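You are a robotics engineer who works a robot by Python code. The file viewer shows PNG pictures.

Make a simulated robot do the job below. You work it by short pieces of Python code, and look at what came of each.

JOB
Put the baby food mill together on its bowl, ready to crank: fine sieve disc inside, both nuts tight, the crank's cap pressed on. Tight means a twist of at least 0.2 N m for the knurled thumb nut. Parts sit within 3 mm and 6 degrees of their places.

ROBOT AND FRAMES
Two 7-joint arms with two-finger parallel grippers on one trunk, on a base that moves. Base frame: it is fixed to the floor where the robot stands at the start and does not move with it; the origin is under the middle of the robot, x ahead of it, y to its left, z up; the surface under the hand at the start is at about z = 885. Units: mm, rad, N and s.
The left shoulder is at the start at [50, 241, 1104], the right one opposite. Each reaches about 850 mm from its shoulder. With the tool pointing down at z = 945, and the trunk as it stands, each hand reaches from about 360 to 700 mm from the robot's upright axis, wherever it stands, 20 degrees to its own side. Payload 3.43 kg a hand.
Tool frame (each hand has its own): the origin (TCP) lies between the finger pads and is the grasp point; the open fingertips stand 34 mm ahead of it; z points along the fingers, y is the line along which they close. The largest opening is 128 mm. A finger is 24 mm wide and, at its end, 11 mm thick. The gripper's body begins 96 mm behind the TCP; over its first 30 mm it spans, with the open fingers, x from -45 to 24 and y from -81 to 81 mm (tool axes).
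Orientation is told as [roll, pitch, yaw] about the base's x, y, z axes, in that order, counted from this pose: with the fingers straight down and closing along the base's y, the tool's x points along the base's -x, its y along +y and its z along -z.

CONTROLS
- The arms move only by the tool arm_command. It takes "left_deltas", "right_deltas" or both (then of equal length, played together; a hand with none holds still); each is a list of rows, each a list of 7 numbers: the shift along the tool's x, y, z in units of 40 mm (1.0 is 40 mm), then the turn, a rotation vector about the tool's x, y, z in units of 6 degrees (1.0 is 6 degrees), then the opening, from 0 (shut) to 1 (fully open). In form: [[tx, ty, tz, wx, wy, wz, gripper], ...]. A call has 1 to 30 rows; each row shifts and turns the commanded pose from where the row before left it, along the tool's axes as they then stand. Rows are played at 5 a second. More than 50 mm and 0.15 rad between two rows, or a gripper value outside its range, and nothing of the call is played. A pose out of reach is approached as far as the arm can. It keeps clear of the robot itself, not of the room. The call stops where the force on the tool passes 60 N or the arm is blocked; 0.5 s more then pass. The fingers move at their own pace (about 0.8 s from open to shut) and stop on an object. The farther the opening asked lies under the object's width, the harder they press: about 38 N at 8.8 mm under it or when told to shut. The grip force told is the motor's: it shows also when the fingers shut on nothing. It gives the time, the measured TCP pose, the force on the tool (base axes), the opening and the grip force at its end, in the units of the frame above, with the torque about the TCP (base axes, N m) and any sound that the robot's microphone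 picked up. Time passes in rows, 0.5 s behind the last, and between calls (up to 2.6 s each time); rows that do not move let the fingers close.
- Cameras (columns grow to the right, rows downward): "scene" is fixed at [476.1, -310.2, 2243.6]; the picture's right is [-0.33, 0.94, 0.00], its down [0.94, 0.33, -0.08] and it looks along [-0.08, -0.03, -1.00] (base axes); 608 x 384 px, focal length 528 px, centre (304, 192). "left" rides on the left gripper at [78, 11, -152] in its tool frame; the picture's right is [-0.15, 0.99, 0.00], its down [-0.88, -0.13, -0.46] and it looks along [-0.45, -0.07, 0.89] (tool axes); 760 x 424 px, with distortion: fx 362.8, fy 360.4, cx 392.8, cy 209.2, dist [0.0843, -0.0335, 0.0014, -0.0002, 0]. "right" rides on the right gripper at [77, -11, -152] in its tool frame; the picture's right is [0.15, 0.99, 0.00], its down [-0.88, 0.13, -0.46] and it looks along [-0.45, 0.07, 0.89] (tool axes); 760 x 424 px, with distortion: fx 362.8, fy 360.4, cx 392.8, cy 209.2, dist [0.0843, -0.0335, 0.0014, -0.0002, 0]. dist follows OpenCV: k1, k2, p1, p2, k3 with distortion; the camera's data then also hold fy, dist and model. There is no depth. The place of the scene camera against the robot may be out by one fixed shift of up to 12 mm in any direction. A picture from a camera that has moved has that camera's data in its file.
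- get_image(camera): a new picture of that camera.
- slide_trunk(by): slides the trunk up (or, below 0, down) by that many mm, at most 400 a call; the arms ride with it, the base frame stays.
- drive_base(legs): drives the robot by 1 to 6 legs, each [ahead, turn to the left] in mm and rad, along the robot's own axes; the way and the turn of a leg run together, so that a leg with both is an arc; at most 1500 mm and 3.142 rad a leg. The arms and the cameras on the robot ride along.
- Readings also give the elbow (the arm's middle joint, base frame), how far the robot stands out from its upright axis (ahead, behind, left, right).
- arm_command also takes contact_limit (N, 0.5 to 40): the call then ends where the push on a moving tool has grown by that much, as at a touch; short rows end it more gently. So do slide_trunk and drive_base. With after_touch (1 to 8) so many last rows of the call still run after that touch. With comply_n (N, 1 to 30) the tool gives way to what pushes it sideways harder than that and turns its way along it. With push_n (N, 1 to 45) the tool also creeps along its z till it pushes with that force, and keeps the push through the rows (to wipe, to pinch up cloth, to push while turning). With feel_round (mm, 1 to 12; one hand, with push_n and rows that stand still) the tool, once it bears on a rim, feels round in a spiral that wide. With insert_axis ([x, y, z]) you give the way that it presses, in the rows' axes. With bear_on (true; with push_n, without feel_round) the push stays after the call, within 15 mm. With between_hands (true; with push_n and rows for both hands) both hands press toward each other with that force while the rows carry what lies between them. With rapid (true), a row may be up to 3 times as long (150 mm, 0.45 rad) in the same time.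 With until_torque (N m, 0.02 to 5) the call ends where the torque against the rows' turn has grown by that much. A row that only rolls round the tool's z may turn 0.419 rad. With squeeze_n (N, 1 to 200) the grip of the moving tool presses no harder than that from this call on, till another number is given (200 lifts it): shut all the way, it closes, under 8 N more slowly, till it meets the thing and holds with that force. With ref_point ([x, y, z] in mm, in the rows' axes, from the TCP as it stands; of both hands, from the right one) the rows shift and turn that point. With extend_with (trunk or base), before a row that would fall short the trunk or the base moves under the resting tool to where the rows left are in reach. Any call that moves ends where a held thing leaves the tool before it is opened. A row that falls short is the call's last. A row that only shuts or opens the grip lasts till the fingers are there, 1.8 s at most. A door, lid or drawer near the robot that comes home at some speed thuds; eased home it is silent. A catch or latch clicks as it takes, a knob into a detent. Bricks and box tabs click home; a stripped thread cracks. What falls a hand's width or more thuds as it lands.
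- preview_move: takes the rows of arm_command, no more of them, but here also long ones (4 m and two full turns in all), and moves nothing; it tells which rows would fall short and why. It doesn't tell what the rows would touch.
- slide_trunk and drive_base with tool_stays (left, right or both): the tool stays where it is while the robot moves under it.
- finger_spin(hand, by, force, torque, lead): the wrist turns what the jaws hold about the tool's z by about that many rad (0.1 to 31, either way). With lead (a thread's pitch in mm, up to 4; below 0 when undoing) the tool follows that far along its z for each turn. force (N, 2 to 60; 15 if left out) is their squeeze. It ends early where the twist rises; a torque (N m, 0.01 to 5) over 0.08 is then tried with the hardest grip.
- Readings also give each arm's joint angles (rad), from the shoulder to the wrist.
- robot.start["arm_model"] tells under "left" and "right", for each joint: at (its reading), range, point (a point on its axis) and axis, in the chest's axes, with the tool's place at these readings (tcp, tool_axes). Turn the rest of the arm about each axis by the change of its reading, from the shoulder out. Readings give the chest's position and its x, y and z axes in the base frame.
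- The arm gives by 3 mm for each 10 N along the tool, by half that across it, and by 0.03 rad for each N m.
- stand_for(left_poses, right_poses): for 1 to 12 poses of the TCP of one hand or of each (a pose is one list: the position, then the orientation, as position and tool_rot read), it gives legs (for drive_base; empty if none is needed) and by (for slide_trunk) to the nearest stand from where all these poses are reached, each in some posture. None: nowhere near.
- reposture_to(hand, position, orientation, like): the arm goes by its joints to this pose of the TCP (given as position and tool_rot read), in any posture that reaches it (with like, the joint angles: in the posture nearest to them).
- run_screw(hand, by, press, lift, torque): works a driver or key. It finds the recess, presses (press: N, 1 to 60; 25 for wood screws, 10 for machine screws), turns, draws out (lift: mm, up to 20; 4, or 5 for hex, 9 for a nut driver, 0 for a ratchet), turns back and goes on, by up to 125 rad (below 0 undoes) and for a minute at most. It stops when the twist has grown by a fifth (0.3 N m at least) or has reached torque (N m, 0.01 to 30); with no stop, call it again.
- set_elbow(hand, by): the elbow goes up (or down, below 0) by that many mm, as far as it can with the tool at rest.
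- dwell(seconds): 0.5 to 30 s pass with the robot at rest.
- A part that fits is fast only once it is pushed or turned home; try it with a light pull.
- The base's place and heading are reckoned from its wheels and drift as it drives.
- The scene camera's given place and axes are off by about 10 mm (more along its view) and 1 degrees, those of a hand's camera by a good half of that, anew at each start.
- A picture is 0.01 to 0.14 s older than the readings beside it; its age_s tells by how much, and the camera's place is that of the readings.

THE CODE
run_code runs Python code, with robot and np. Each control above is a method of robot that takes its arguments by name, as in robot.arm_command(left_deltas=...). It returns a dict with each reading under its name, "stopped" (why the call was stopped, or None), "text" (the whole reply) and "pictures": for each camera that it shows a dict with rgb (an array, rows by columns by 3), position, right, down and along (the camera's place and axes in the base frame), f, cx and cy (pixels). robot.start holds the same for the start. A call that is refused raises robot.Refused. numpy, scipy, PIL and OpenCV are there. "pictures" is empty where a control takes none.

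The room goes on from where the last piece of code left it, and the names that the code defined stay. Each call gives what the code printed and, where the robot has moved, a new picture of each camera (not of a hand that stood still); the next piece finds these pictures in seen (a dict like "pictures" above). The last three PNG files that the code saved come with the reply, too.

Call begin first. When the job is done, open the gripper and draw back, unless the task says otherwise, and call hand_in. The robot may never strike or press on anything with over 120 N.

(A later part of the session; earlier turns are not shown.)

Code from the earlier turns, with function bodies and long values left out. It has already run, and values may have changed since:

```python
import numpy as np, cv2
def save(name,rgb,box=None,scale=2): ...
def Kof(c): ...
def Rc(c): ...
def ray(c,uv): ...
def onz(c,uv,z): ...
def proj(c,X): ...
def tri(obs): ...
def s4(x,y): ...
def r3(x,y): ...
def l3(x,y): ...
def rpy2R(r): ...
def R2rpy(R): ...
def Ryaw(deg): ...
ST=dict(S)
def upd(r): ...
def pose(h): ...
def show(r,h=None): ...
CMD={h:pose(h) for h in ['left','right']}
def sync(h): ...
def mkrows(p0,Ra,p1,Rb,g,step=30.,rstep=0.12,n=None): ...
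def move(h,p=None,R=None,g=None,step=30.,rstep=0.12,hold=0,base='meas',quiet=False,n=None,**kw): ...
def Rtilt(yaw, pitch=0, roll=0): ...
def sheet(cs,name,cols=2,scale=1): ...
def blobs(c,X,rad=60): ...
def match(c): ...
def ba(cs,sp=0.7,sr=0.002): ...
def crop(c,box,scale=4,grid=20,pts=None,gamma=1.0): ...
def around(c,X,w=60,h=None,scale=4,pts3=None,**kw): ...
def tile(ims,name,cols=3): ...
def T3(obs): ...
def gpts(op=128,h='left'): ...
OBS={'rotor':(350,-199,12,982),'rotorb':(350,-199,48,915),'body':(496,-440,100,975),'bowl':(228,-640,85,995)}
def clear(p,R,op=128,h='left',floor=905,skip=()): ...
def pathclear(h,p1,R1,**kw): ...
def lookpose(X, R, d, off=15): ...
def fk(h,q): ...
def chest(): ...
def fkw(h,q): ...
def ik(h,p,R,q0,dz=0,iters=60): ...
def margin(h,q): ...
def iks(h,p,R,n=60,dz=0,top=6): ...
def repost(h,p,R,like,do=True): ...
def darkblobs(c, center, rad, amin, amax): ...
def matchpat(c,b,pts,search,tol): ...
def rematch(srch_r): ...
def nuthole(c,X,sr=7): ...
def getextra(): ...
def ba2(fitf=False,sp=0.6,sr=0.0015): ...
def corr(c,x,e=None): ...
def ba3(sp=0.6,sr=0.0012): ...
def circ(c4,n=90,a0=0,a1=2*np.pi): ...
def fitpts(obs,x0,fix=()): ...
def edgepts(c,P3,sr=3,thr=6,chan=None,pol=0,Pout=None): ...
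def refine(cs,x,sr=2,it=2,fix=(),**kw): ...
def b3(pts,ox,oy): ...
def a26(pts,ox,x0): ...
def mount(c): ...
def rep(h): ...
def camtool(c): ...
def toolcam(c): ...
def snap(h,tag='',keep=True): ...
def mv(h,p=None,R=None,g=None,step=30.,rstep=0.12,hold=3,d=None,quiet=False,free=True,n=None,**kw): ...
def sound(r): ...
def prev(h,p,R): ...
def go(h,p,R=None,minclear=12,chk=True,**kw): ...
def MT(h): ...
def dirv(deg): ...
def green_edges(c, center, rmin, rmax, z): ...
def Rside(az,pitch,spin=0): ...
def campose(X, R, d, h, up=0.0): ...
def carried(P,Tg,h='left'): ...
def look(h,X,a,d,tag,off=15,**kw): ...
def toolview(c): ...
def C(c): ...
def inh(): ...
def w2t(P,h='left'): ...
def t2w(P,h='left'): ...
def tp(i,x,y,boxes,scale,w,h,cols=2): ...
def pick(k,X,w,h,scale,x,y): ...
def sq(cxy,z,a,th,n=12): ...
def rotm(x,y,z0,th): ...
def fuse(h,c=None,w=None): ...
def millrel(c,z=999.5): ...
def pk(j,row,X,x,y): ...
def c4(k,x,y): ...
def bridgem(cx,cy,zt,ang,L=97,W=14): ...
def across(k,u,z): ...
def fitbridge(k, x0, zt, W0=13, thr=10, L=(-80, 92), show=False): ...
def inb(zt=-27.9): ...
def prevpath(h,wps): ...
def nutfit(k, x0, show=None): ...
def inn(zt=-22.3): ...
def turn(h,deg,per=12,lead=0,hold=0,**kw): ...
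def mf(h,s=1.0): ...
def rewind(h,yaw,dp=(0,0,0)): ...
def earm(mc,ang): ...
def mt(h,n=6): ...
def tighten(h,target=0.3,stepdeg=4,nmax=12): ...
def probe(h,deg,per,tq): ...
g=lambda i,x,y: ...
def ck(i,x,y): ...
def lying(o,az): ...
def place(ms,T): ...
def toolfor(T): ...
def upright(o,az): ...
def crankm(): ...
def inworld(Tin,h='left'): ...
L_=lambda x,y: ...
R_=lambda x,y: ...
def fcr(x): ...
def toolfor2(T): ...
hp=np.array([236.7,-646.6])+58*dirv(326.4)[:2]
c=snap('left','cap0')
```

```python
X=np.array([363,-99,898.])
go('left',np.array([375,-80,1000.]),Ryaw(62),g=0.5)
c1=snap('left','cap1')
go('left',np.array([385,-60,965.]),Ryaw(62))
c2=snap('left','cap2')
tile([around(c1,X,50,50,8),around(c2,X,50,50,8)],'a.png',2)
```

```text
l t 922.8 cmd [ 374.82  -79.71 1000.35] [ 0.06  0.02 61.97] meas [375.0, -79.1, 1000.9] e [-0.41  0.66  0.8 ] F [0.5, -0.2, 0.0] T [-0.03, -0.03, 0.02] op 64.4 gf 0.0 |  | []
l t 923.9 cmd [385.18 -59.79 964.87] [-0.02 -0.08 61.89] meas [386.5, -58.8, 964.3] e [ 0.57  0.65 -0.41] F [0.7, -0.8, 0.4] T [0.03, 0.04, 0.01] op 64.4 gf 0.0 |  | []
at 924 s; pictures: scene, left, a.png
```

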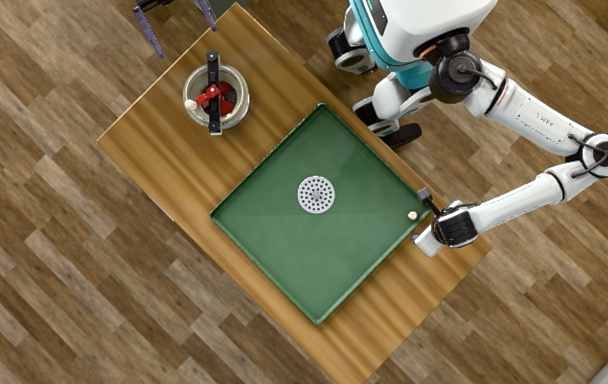

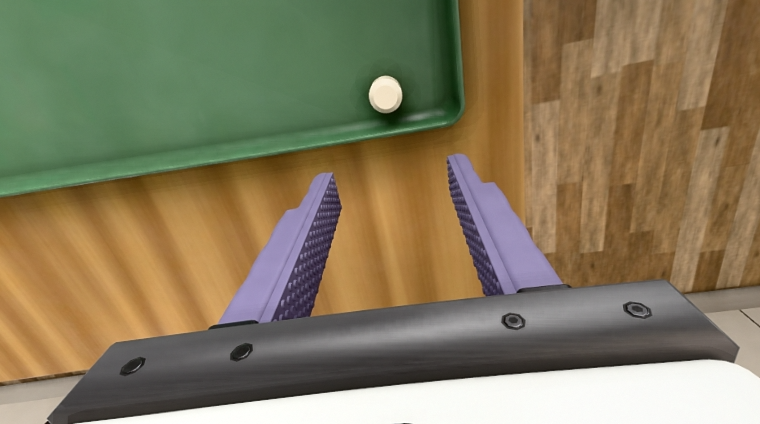

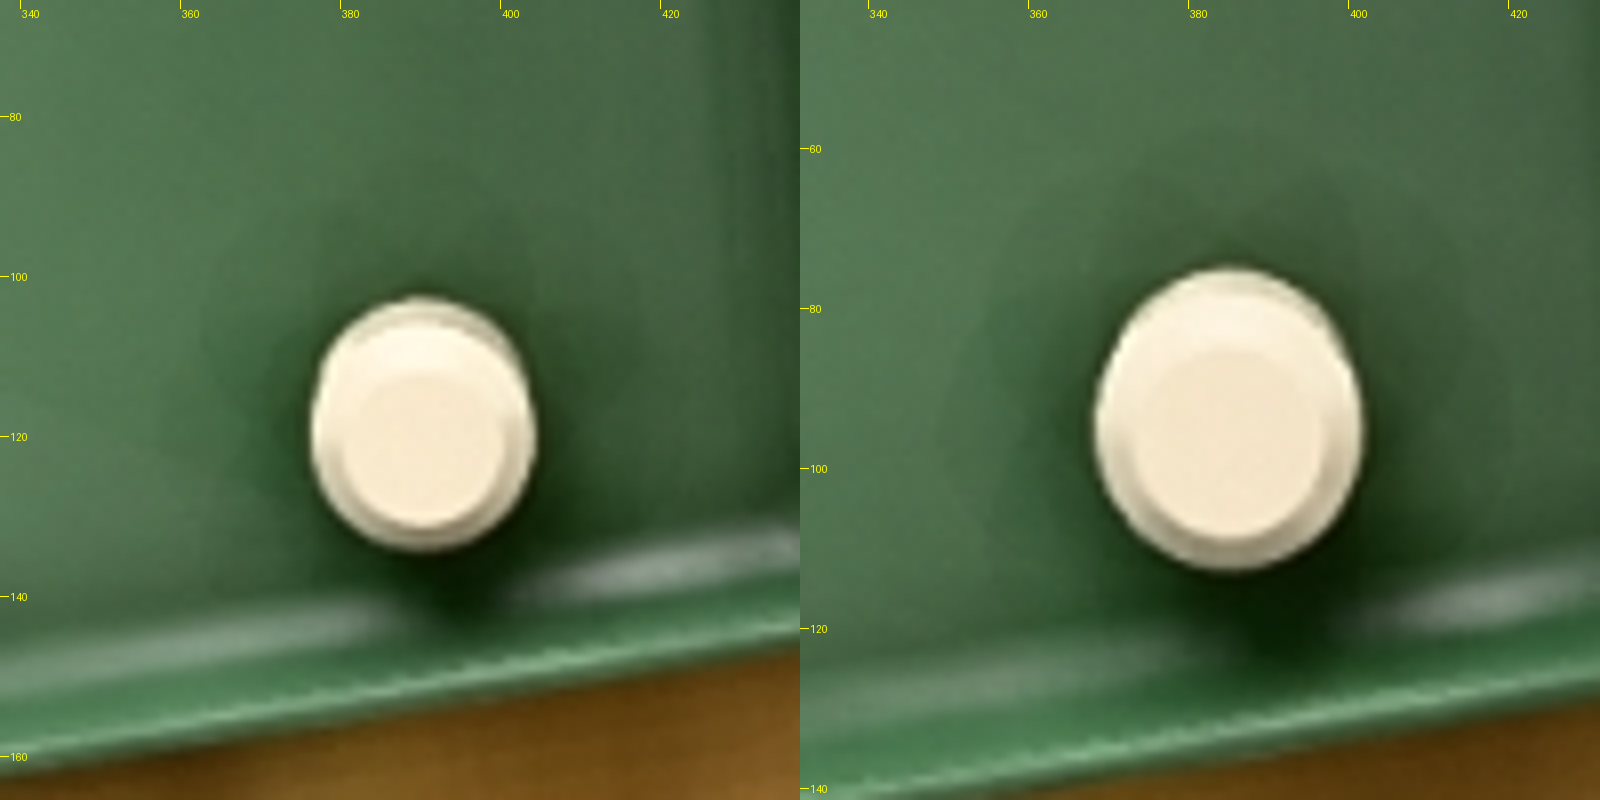

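```python
print(T3([(c,(488.5,173)),(c1,(390.3,121.5)),(c2,(385,96.8))]))
go('left',np.array([400,-150,1020.]),Ryaw(62))
R=Rtilt(110,25,0)
p=lookpose(X,R,170,off=12)
print(p, R[:,2])
print(prevpath('left',[(p,R)]))
```

```text
(array([363.53, -96.33, 901.29]), array([ 0.2, -0.2,  0. , -0.5, -0.4,  0.9]))
l t 925.4 cmd [ 400.11 -149.84 1019.63] [ 0.03 -0.12 61.91] meas [400.3, -149.1, 1018.2] e [ 0.33  0.51 -1.18] F [1.0, 0.2, 0.4] T [0.0, 0.03, 0.01] op 64.4 gf 0.0 |  | []
[ 334.71  -21.27 1047.  ] [ 0.14 -0.4  -0.91]
(3, 'left hand would fall short: row 3 (row 3: joint 2, 6 at its end (1 is at the shoulder); short by 22.0 mm and 0.14 rad; another posture of the arm reaches the last pose; with extend_with the robot looks for a place from which the rows are in reach)')
at 925 s; pictures: scene, left
```

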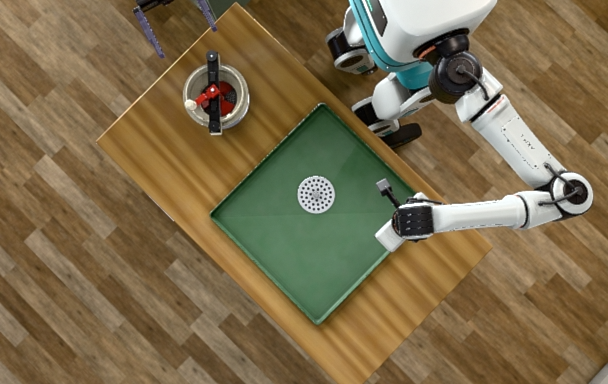

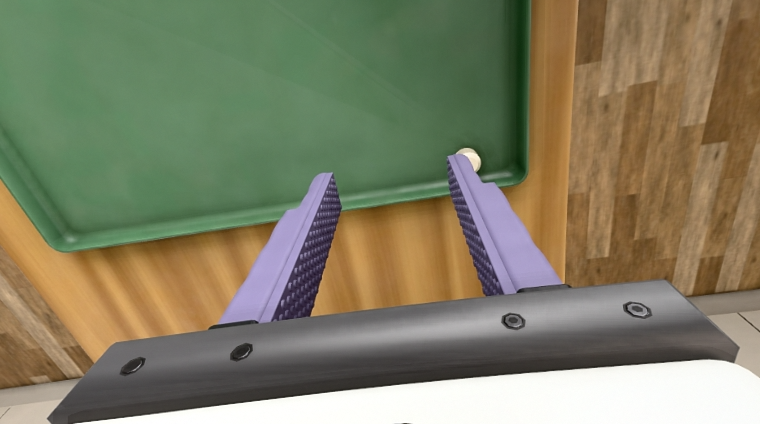

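```python
go('left',np.array([363.5,-96.3,985.]),Ryaw(62),g=40/128)
mv('left',np.array([363.5,-96.3,950.]),Ryaw(62),step=10,contact_limit=4)
c3=snap('left','cap3')
X=np.array([363.5,-96.3,898])
pts=np.vstack([circ([363.5,-96.3,901.3,6.8],40),circ([363.5,-96.3,889,9],40),circ([363.5,-96.3,899,9],40)])
tile([around(c3,X,60,60,10),around(c3,X,60,60,10,pts3=pts),around(c,X,60,60,10,pts3=pts),around(c2,X,60,60,10,pts3=pts)],'a.png',2)
```

```text
l t 926.7 cmd [363.41 -96.68 984.86] [-0.21  0.07 61.92] meas [363.1, -97.1, 984.3] e [-0.32 -1.35 -0.49] F [-0.4, 0.7, -1.1] T [0.0, 0.0, -0.02] op 40.4 gf 0.0 |  | []
l t 929.9 cmd [363.83 -96.27 949.98] [-0.07 -0.05 62.1 ] meas [365.5, -95.3, 949.9] e [ 1.35  0.1  -0.09] F [-0.3, -0.2, 0.2] T [-0.01, 0.0, 0.01] op 40.4 gf 0.0 |  | []
at 930 s; pictures: scene, left
```

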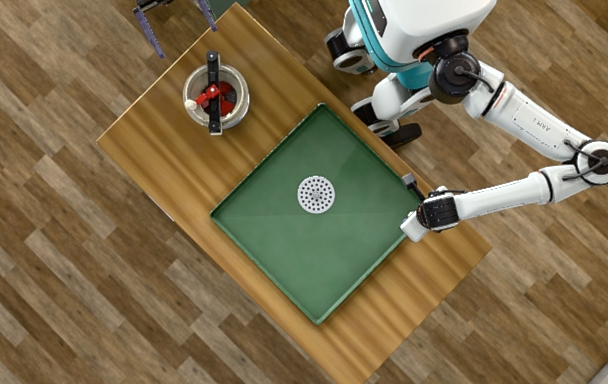

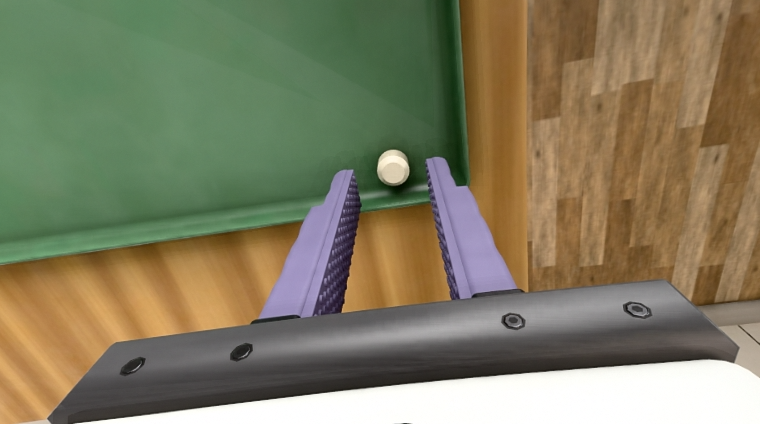

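```python
ims=[around(c3,X,60,60,9),around(c3,X,60,60,9,pts3=pts),around(c,X,60,60,9,pts3=pts),around(c2,X,60,60,9,pts3=pts)]
print([i.size for i in ims])
tile(ims,'b.png',2)
```

```text
[(1080, 1080), (1080, 1080), (1080, 1080), (1080, 1080)]
at 930 s; pictures: none, as the robot has not moved
```

```python
ims=[around(c3,X,30,30,10),around(c3,X,30,30,10,pts3=pts),around(c,X,30,30,10,pts3=pts),around(c2,X,30,30,10,pts3=pts)]
tile(ims,'a.png',2)
```

```text
at 930 s; pictures: a.png
```

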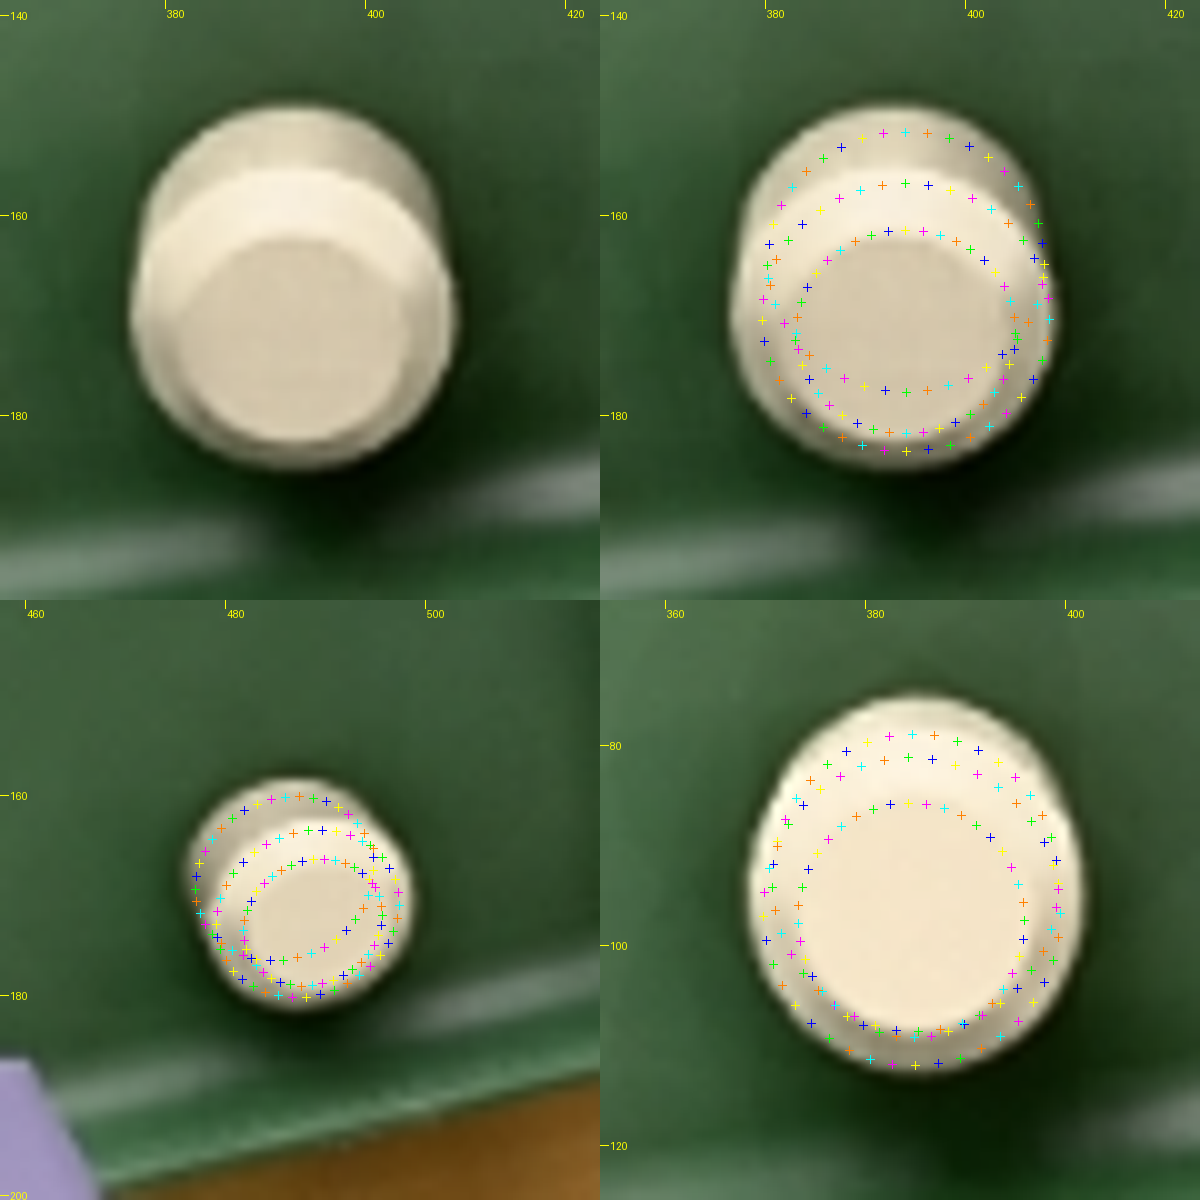

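```python
from scipy.optimize import least_squares
def capfit(c,tvf=True,x0=None,zb=None):
    pass
tv=toolview(c3)
print(tv.keys() if isinstance(tv,dict) else tv)
# hand picked points in c3
top=[(392.8,162.1),(392.8,182.6),(381.4,172.3),(404.2,172.3)]
sh=[(393,155.0),(393,185.6),(376.6,170.5),(409.3,170.5)]
bt=[(393,149.0),(385,151.2),(401,151.3)]
Cc=C(c3)
for ztop in [901,903,905]:
    P=np.array([onz(Cc,u,ztop) for u in top]); ctr=P.mean(0); print('top',ztop,ctr,np.linalg.norm(P[:,:2]-ctr[:2],axis=1))
    for zs in np.arange(ztop-6,ztop-1,1.):
        Q=np.array([onz(Cc,u,zs) for u in sh]); print('  sh',zs,Q.mean(0)-ctr,np.linalg.norm(Q[:,:2]-ctr[:2],axis=1))
    for zb in [889]:
        Q=np.array([onz(Cc,u,zb) for u in bt]); print('  bt',zb,np.linalg.norm(Q[:,:2]-ctr[:2],axis=1))
```

```text
dict_keys(['position', 'right', 'down', 'along', 'f', 'cx', 'cy', 'fy', 'dist', 'model', 'age_s', 'rgb', 'tp', 'tR', 'tag', 'op'])
top 901 [364.45 -96.39 901.  ] [6.8  6.93 7.1  7.1 ]
  sh 895.0 [ 0.58  0.94 -6.  ] [ 9.33 11.62 10.42 10.57]
  sh 896.0 [ 0.35  0.63 -5.  ] [ 9.67 11.18 10.34 10.49]
  sh 897.0 [ 0.12  0.32 -4.  ] [10.01 10.75 10.27 10.43]
  sh 898.0 [-0.12  0.01 -3.  ] [10.35 10.31 10.21 10.38]
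  sh 899.0 [-0.35 -0.3  -2.  ] [10.69  9.88 10.17 10.35]
  bt 889 [11.3  11.04 11.07]
top 903 [363.98 -97.02 903.  ] [6.73 6.86 7.03 7.03]
  sh 897.0 [ 0.59  0.95 -6.  ] [ 9.22 11.53 10.33 10.47]
  sh 898.0 [ 0.35  0.64 -5.  ] [ 9.56 11.1  10.24 10.39]
  sh 899.0 [ 0.12  0.33 -4.  ] [ 9.9  10.66 10.17 10.33]
  sh 900.0 [-0.11  0.02 -3.  ] [10.24 10.23 10.12 10.28]
  sh 901.0 [-0.34 -0.29 -2.  ] [10.58  9.79 10.08 10.25]
  bt 889 [10.51 10.35 10.38]
top 905 [363.51 -97.65 905.  ] [6.67 6.8  6.96 6.96]
  sh 899.0 [ 0.59  0.96 -6.  ] [ 9.11 11.45 10.23 10.38]
  sh 900.0 [ 0.36  0.65 -5.  ] [ 9.45 11.01 10.15 10.3 ]
  sh 901.0 [ 0.13  0.34 -4.  ] [ 9.79 10.58 10.08 10.24]
  sh 902.0 [-0.1   0.03 -3.  ] [10.13 10.14 10.02 10.19]
  sh 903.0 [-0.33 -0.28 -2.  ] [10.47  9.7   9.98 10.15]
  bt 889 [9.72 9.67 9.7 ]
at 930 s; pictures: none, as the robot has not moved
```

```python
tvC=C(tv) if 'hand' in tv else tv
P=np.array([onz(tvC,u,-46.5) for u in top]); ctr=P.mean(0); print('tool frame (z up)',ctr)
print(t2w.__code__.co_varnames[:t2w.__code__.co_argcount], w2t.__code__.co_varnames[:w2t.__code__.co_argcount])
print(c3['tp'],CMD['left'][0])
mv('left',np.array([363.5,-96.3,932.]),Ryaw(62),g=34/128,step=4,contact_limit=3)
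c4=snap('left','cap4')
tile([around(c4,X,50,50,8)],'a.png',1)
```

```text
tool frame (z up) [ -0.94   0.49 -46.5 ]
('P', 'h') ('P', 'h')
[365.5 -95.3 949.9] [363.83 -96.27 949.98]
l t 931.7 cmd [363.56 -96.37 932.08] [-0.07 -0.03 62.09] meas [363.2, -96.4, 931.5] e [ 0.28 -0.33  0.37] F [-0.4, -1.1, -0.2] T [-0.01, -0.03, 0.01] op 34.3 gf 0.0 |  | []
at 932 s; pictures: scene, left, a.png
```

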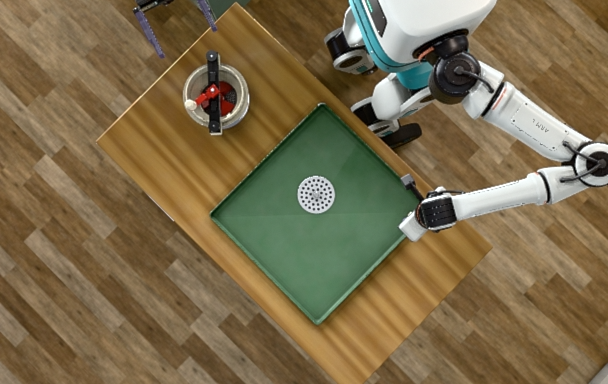

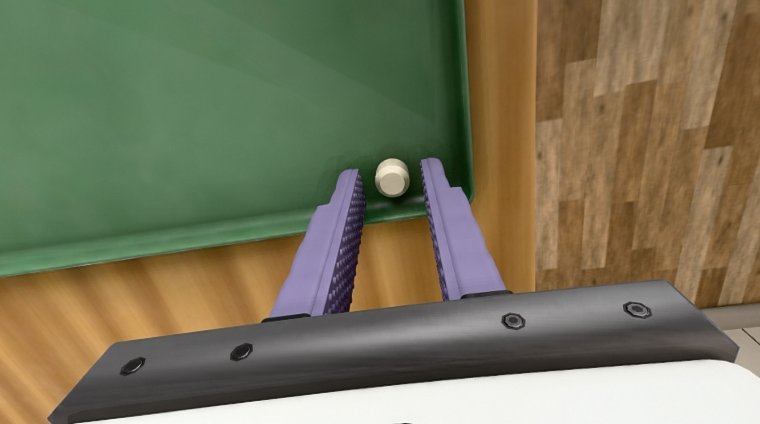

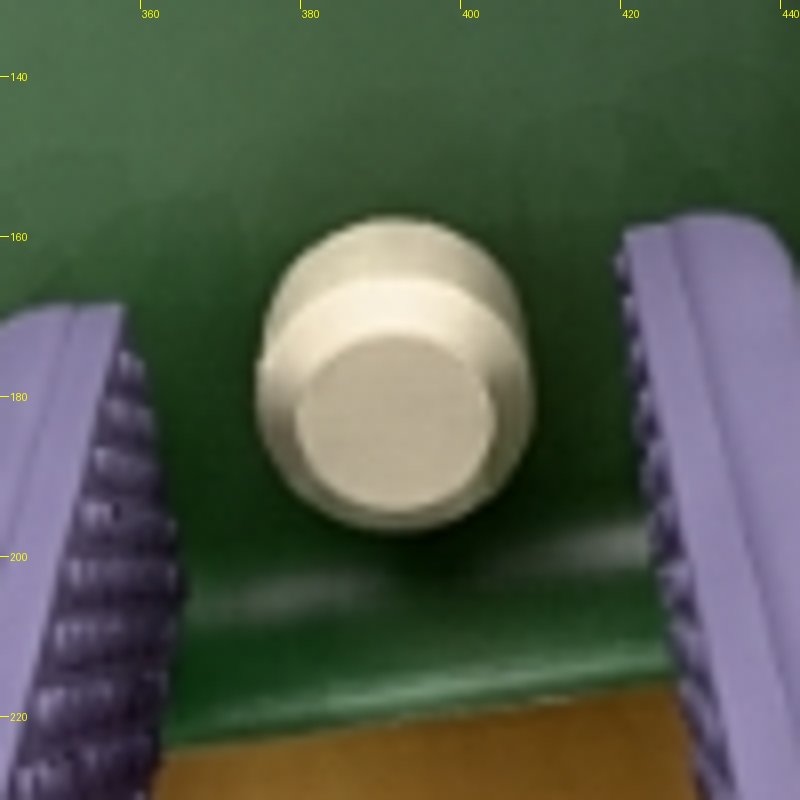

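```python
tv=toolview(c4)
top=[(391.8,172.2),(391.8,194.3),(379.4,183.2),(404.2,183.2)]
P=np.array([onz(tv,u,903.5-932.1) for u in top]); ctr=P.mean(0); print('tool frame (z up)',ctr,np.linalg.norm(P[:,:2]-ctr[:2],axis=1))
w=t2w(ctr,'left'); print(w)
r=mv('left',np.array([w[0],w[1],927.]),Ryaw(62),step=2,contact_limit=3)
r=mv('left',np.array([w[0],w[1],920.]),Ryaw(62),step=0.7,contact_limit=3,free=False)
print(mf('left'))
```

```text
tool frame (z up) [ -1.31  -0.02 -28.6 ] [6.82 6.96 7.08 7.08]
[363.   -97.53 903.48]
l t 933.1 cmd [363.07 -97.65 927.11] [-0.05 -0.04 62.09] meas [363.9, -97.5, 927.5] e [ 0.36 -0.61  0.59] F [0.0, -0.6, -0.6] T [-0.01, -0.02, 0.02] op 34.3 gf 0.2 |  | []
l t 935.5 cmd [363.04 -97.59 923.59] [-0.02 -0.02 62.04] meas [362.8, -97.4, 923.6] e None F [0.3, -0.3, 0.3] T [0.02, 0.01, 0.02] op 34.3 gf 0.0 | stopped in row 9 (left hand): the force on the tool changed by as much as was asked; the c | []
[ 0.17 -0.07  0.38]
at 936 s; pictures: scene, left
```

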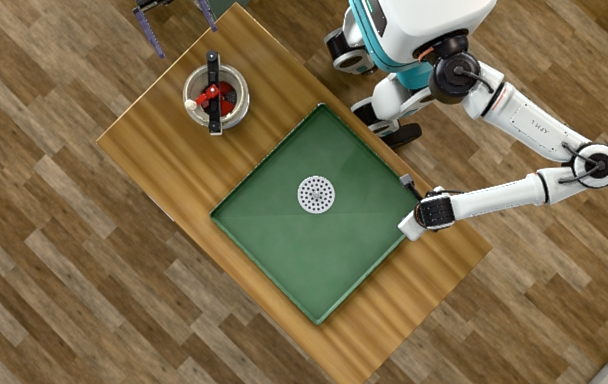

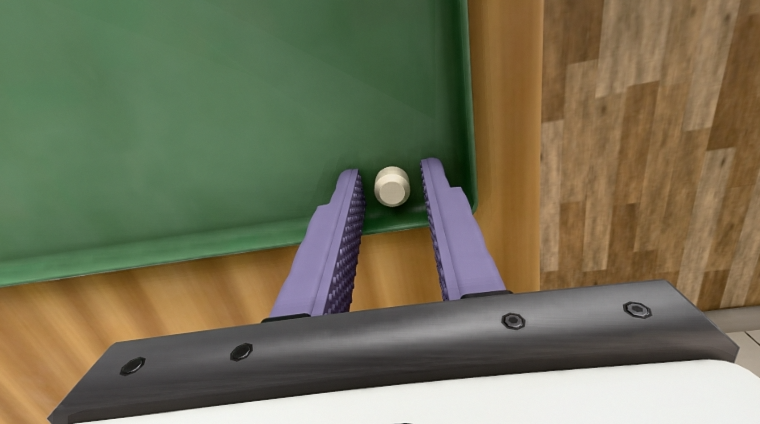

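```python
mv('left',np.array([363.0,-97.55,925.4]),Ryaw(62),step=1,free=False)
c5=snap('left','cap5')
mv('left',g=24/128,hold=4,free=False)
mv('left',g=0,hold=7,free=False)
c6=snap('left','cap6')
mv('left',np.array([363.0,-97.55,931]),step=1,free=False)
c7=snap('left','cap7')
bx=(350,150,440,230)
tile([crop(k,bx,6) for k in (c5,c6,c7)],'a.png',3)
```

```text
l t 937.5 cmd [363.   -97.55 925.4 ] [ 0.  0. 62.] meas [363.3, -97.9, 924.3] e None F [-0.5, -0.3, 1.4] T [-0.02, -0.03, 0.02] op 34.3 gf 0.0 |  | []
l t 938.9 cmd [363.   -97.55 925.4 ] [ 0.  0. 62.] meas [363.3, -97.9, 924.3] e None F [1.0, -0.5, 0.2] T [-0.03, 0.0, -0.01] op 24.6 gf 0.1 |  | []
l t 941.1 cmd [363.   -97.55 925.4 ] [ 0.  0. 62.] meas [363.3, -97.9, 924.3] e None F [0.2, 0.5, 0.3] T [0.01, 0.0, -0.01] op 19.5 gf 38.4 |  | []
l t 943.0 cmd [363.   -97.55 931.  ] [ 0.  0. 62.] meas [362.5, -96.6, 929.6] e None F [-0.6, -0.9, 0.5] T [0.01, 0.02, 0.05] op 19.5 gf 38.0 |  | []
at 943 s; pictures: scene, left, a.png
```

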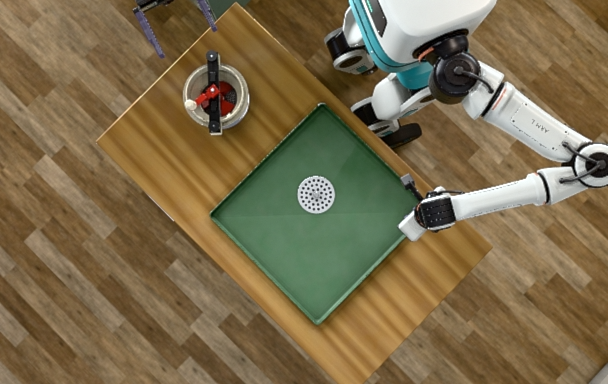

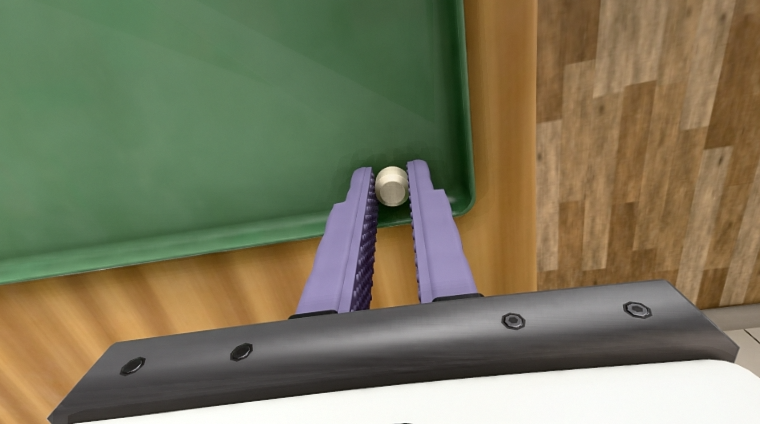

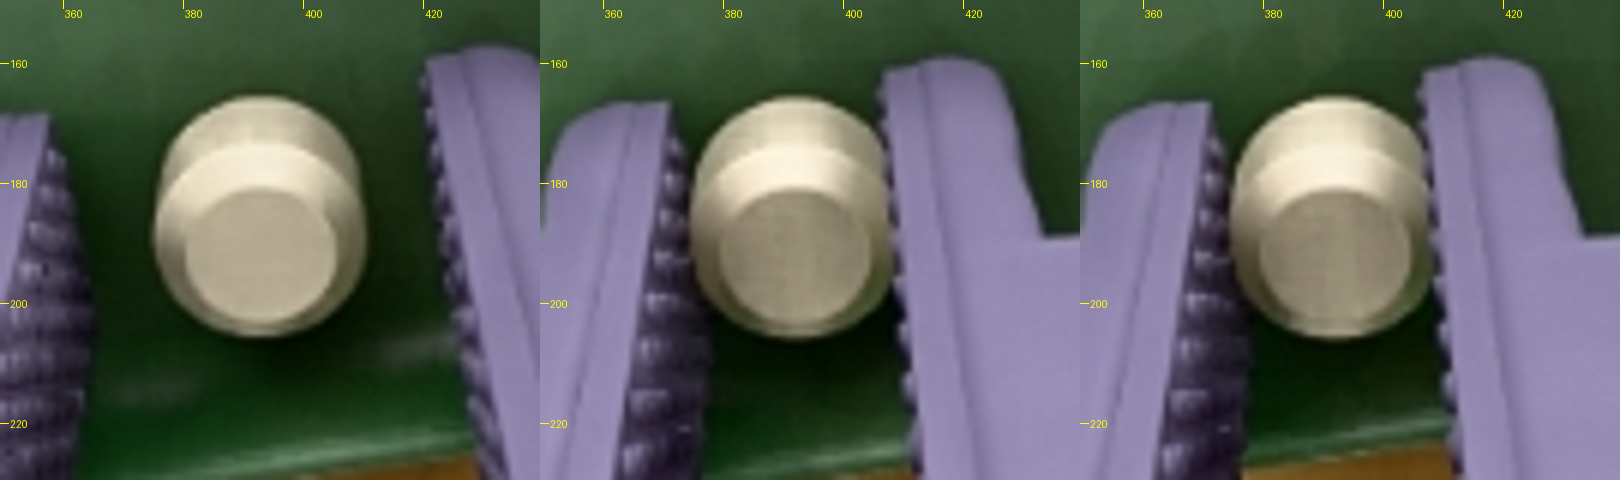

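```python
mv('left',np.array([363.0,-97.55,960]),step=8)
go('left',np.array([370.0,-150,1060]),Ryaw(62))
c8=snap('left','cap8')
for yaw in [146.4,-33.6]:
    print(yaw, prevpath('left',[(np.array([350,-400,1130.]),Ryaw((yaw+62)/2)),(np.array([236.7,-646.6,1130.]),Ryaw(yaw)),(np.array([236.7,-646.6,1045.]),Ryaw(yaw))]))
tile([crop(k,bx,6) for k in (c7,c8)],'a.png',2)
```

```text
l t 944.5 cmd [363.06 -96.71 959.89] [ 0.07  0.05 61.89] meas [362.5, -95.6, 959.9] e [ 0.11  1.63 -0.21] F [0.7, 0.5, 0.4] T [0.0, -0.01, -0.01] op 19.5 gf 38.2 |  | []
l t 946.0 cmd [ 369.86 -149.95 1060.06] [ 0.08  0.08 61.9 ] meas [370.6, -149.4, 1060.3] e [-0.36  0.11  0.14] F [0.2, 0.1, 0.4] T [0.0, 0.0, -0.01] op 19.5 gf 37.7 |  | []
146.4 (7, 'every row is in reach')
-33.6 (7, 'every row is in reach')
at 946 s; pictures: scene, left, a.png
```

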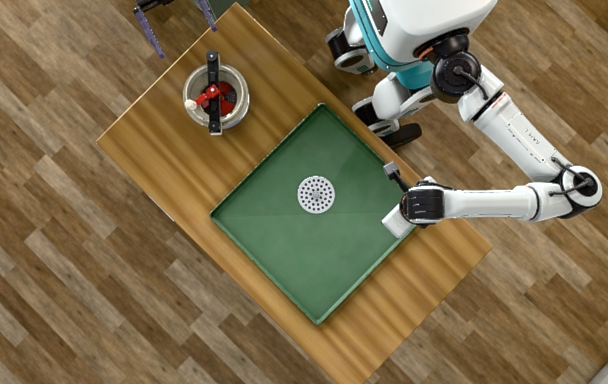

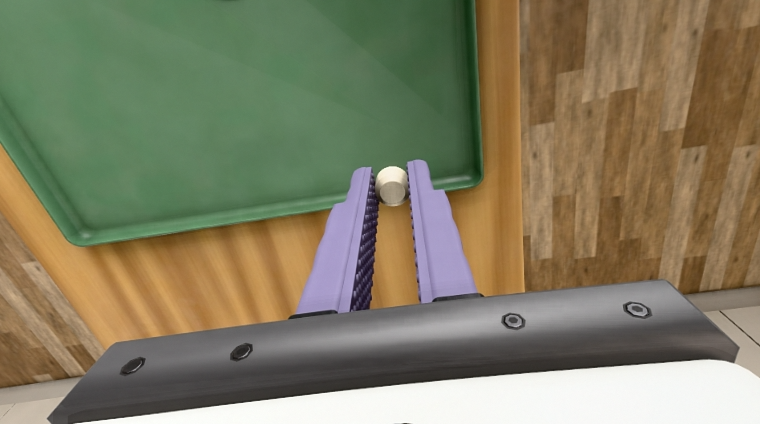

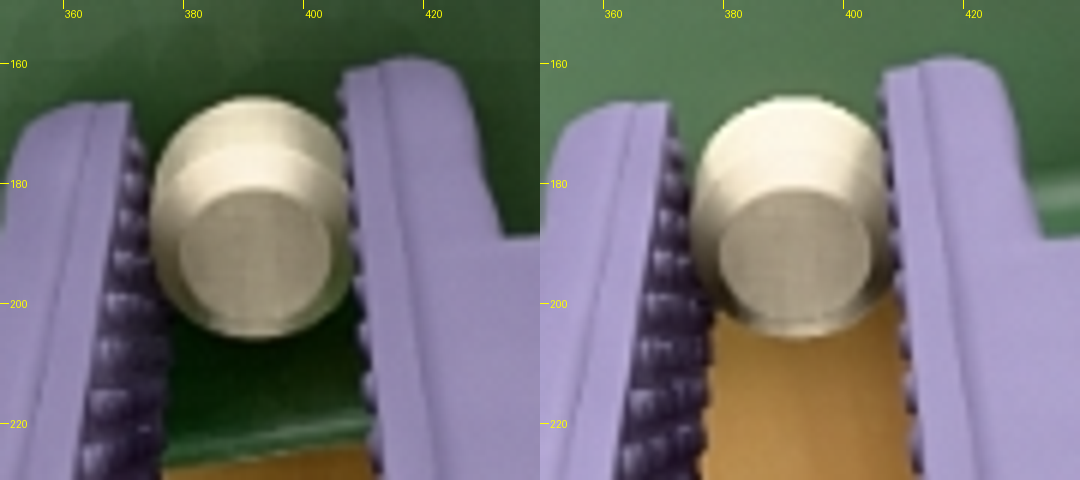

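```python
YC=146.4
go('left',np.array([350,-400,1135.]),Ryaw(105))
side=np.array([236.7,-646.6,0])+25*np.append(dirv(146.4)[:2],0)
go('left',side+[0,0,1135],Ryaw(YC))
mv('left',side+[0,0,1090],Ryaw(YC),step=10)
mv('left',side+[0,0,1069],Ryaw(YC),step=4,contact_limit=3)
c9=snap('left','cap9'); r9=snap('right','cap9r')
S=np.array([236.7,-646.6,1027])
tile([around(c9,S,50,50,7),around(r9,S,70,50,6)],'a.png',2)
```

```text
l t 948.5 cmd [ 350.85 -400.31 1133.75] [  0.02   0.08 104.95] meas [351.6, -400.6, 1132.4] e [ 1.62 -0.59 -2.38] F [-0.3, 0.3, -0.2] T [-0.02, 0.01, 0.0] op 19.5 gf 37.6 |  | []
l t 952.1 cmd [ 215.6  -633.65 1135.17] [ -0.11   0.01 146.47] meas [215.6, -633.9, 1134.9] e [-0.5  -1.58  0.3 ] F [-0.1, -1.1, 0.2] T [0.0, 0.02, 0.02] op 19.5 gf 38.1 |  | []
l t 954.7 cmd [ 216.75 -632.87 1089.71] [ -0.1    0.02 146.46] meas [216.4, -633.1, 1088.9] e [ 2.32 -0.28 -0.76] F [-0.1, 0.3, -0.3] T [0.02, -0.01, 0.0] op 19.5 gf 38.1 |  | []
l t 957.7 cmd [ 216.05 -633.2  1069.07] [ -0.1    0.02 146.5 ] meas [215.0, -634.6, 1068.1] e [ 0.6  -1.51  0.25] F [0.2, -1.0, -0.5] T [0.01, -0.01, 0.01] op 19.5 gf 37.7 |  | []
at 958 s; pictures: scene, left, a.png
```

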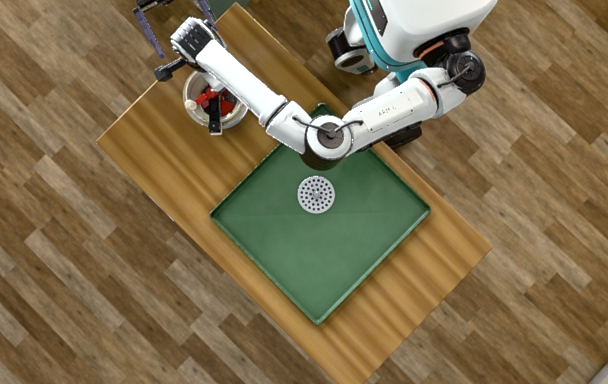

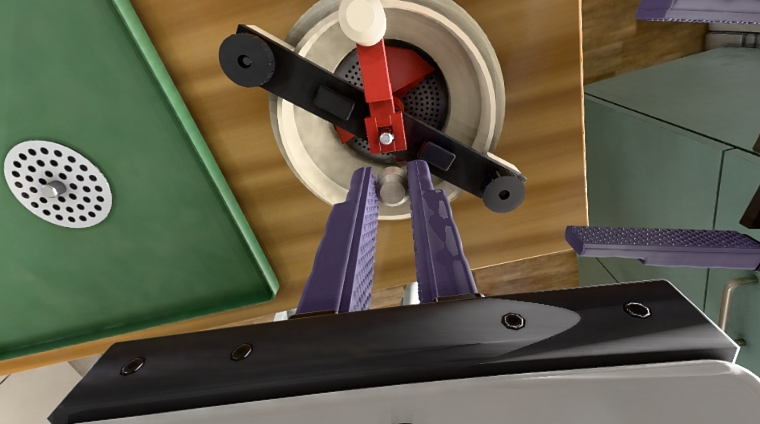

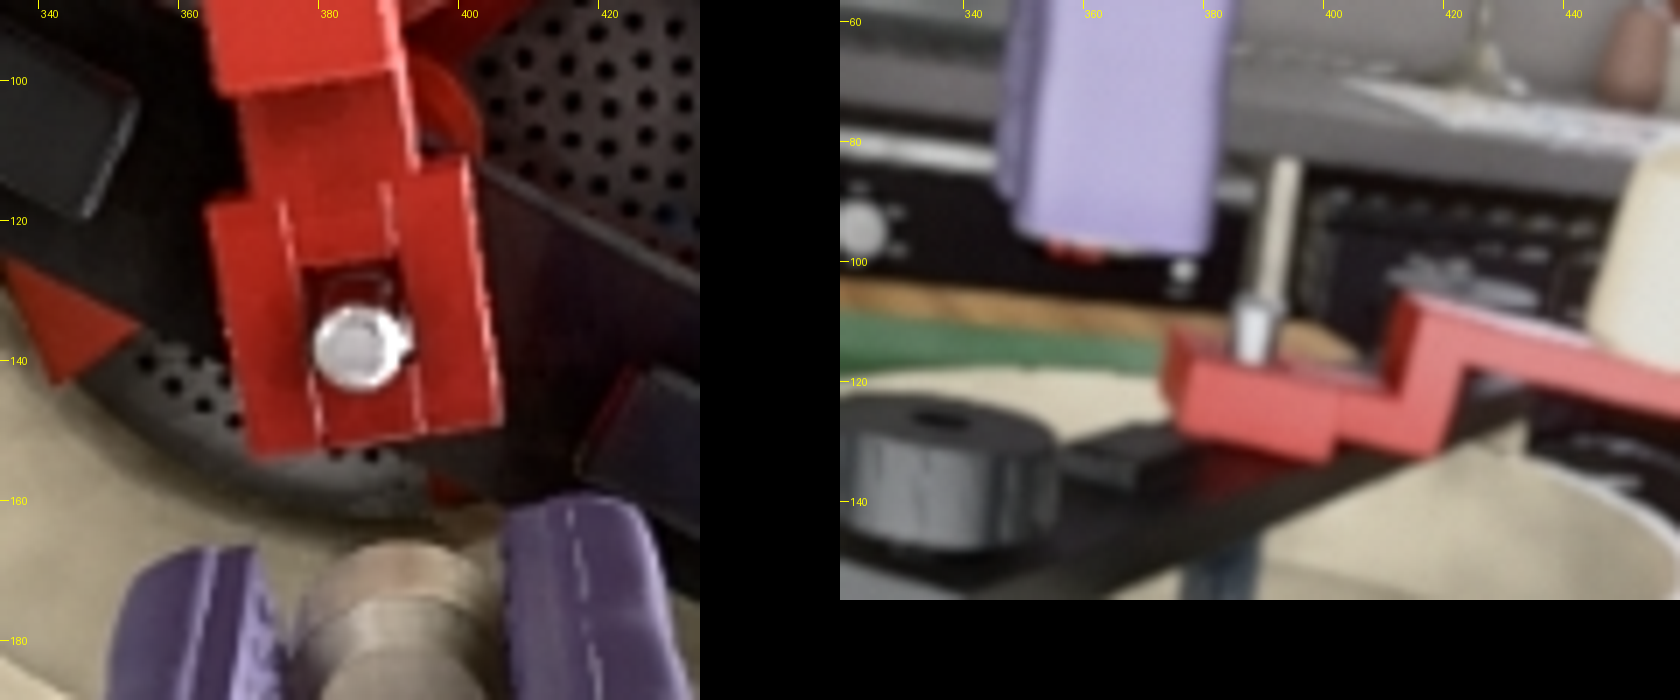

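```python
tv=toolview(c9)
for z in [-20,-21,-22]:
    print('cap',z,onz(tv,(391.9,191.8),z))
for z in [-41,-42,-43]:
    print('shaft',z,onz(tv,(385.3,138.3),z))
x=refine([tv],[*onz(tv,(385.3,138.3),-42.5)[:2],-42.5,3.5],sr=1,it=2,fix=(2,)); print(x)
tv8=toolview(c7)
print(refine([tv8],[-0.3,0,-21,7],sr=1.2,it=2,fix=(2,)))
print(refine([tv8],[-0.3,0,-24,10.2],sr=1.2,it=2,fix=(2,)))
tile([crop(r9,(335,75,425,135),12,gamma=1.0),crop(c9,(355,115,425,215),7)],'a.png',2)
```

```text
cap -20 [  0.15  -0.15 -20.  ]
cap -21 [  0.6   -0.22 -21.  ]
cap -22 [  1.05  -0.29 -22.  ]
shaft -41 [-24.38  -0.32 -41.  ]
shaft -42 [-24.1   -0.38 -42.  ]
shaft -43 [-23.82  -0.45 -43.  ]
(array([-24.02,  -0.13, -42.5 ,   3.61]), np.float64(0.05239036907005401))
(array([  0.81,  -0.1 , -21.  ,   6.94]), np.float64(0.08125668508405104))
(array([  0.3 ,   0.01, -24.  ,  10.19]), np.float64(0.23310637716647875))
at 958 s; pictures: none, as the robot has not moved
```

```python
for z in [-34.5,-35.5,-36.5]:
    p=onz(tv8,(391.9,165.5),z); print(z,p,p[0]+10.1)
tile([crop(r9,(335,75,425,135),10,gamma=1.0),crop(c9,(355,115,425,215),6)],'a.png',2)
```

```text
-34.5 [ -9.85   1.32 -34.5 ] 0.2497256875428402
-35.5 [ -9.49   1.26 -35.5 ] 0.61386023893653
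-36.5 [ -9.12   1.2  -36.5 ] 0.9779947903302197
at 958 s; pictures: a.png
```

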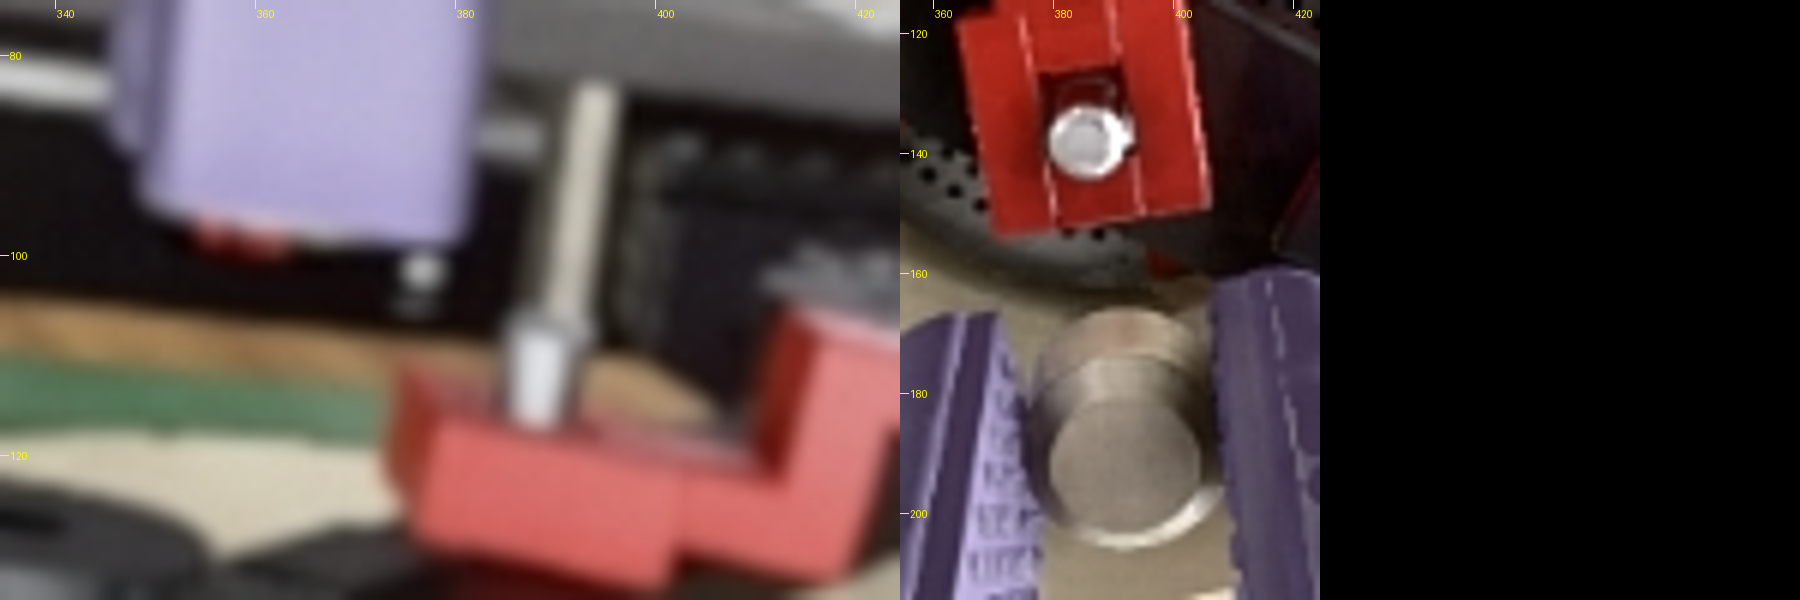

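```python
p0=CMD['left'][0].copy()
tgt=t2w(np.array([-24.95,-0.05,0]),'left'); print(p0,tgt)
mv('left',tgt,step=5,contact_limit=3,free=False)
ca=snap('left','capa'); ra=snap('right','capar')
PT=tgt.copy()
mv('left',np.array([PT[0],PT[1],1054]),step=0.7,contact_limit=3,free=False)
print(mf('left'))
cb=snap('left','capb'); rb=snap('right','capbr')
tile([crop(ra,(345,75,445,145),7),crop(rb,(345,75,445,145),7),crop(ca,(345,130,445,220),6),crop(cb,(345,130,445,220),6)],'a.png',2)
```

```text
[ 216.05 -633.2  1069.07] [ 236.88 -646.93 1069.08]
l t 959.5 cmd [ 236.88 -646.93 1069.08] [ -0.1    0.02 146.5 ] meas [235.7, -646.2, 1068.8] e None F [-0.1, 0.4, 0.2] T [-0.02, 0.0, 0.0] op 19.5 gf 37.4 |  | []
l t 964.7 cmd [ 236.88 -646.93 1054.  ] [ -0.1    0.02 146.5 ] meas [236.4, -646.2, 1053.4] e None F [0.0, -0.3, 1.1] T [0.02, -0.02, 0.03] op 19.5 gf 38.3 |  | []
[ 0.11 -0.26  2.12]
at 966 s; pictures: scene, left, a.png
```

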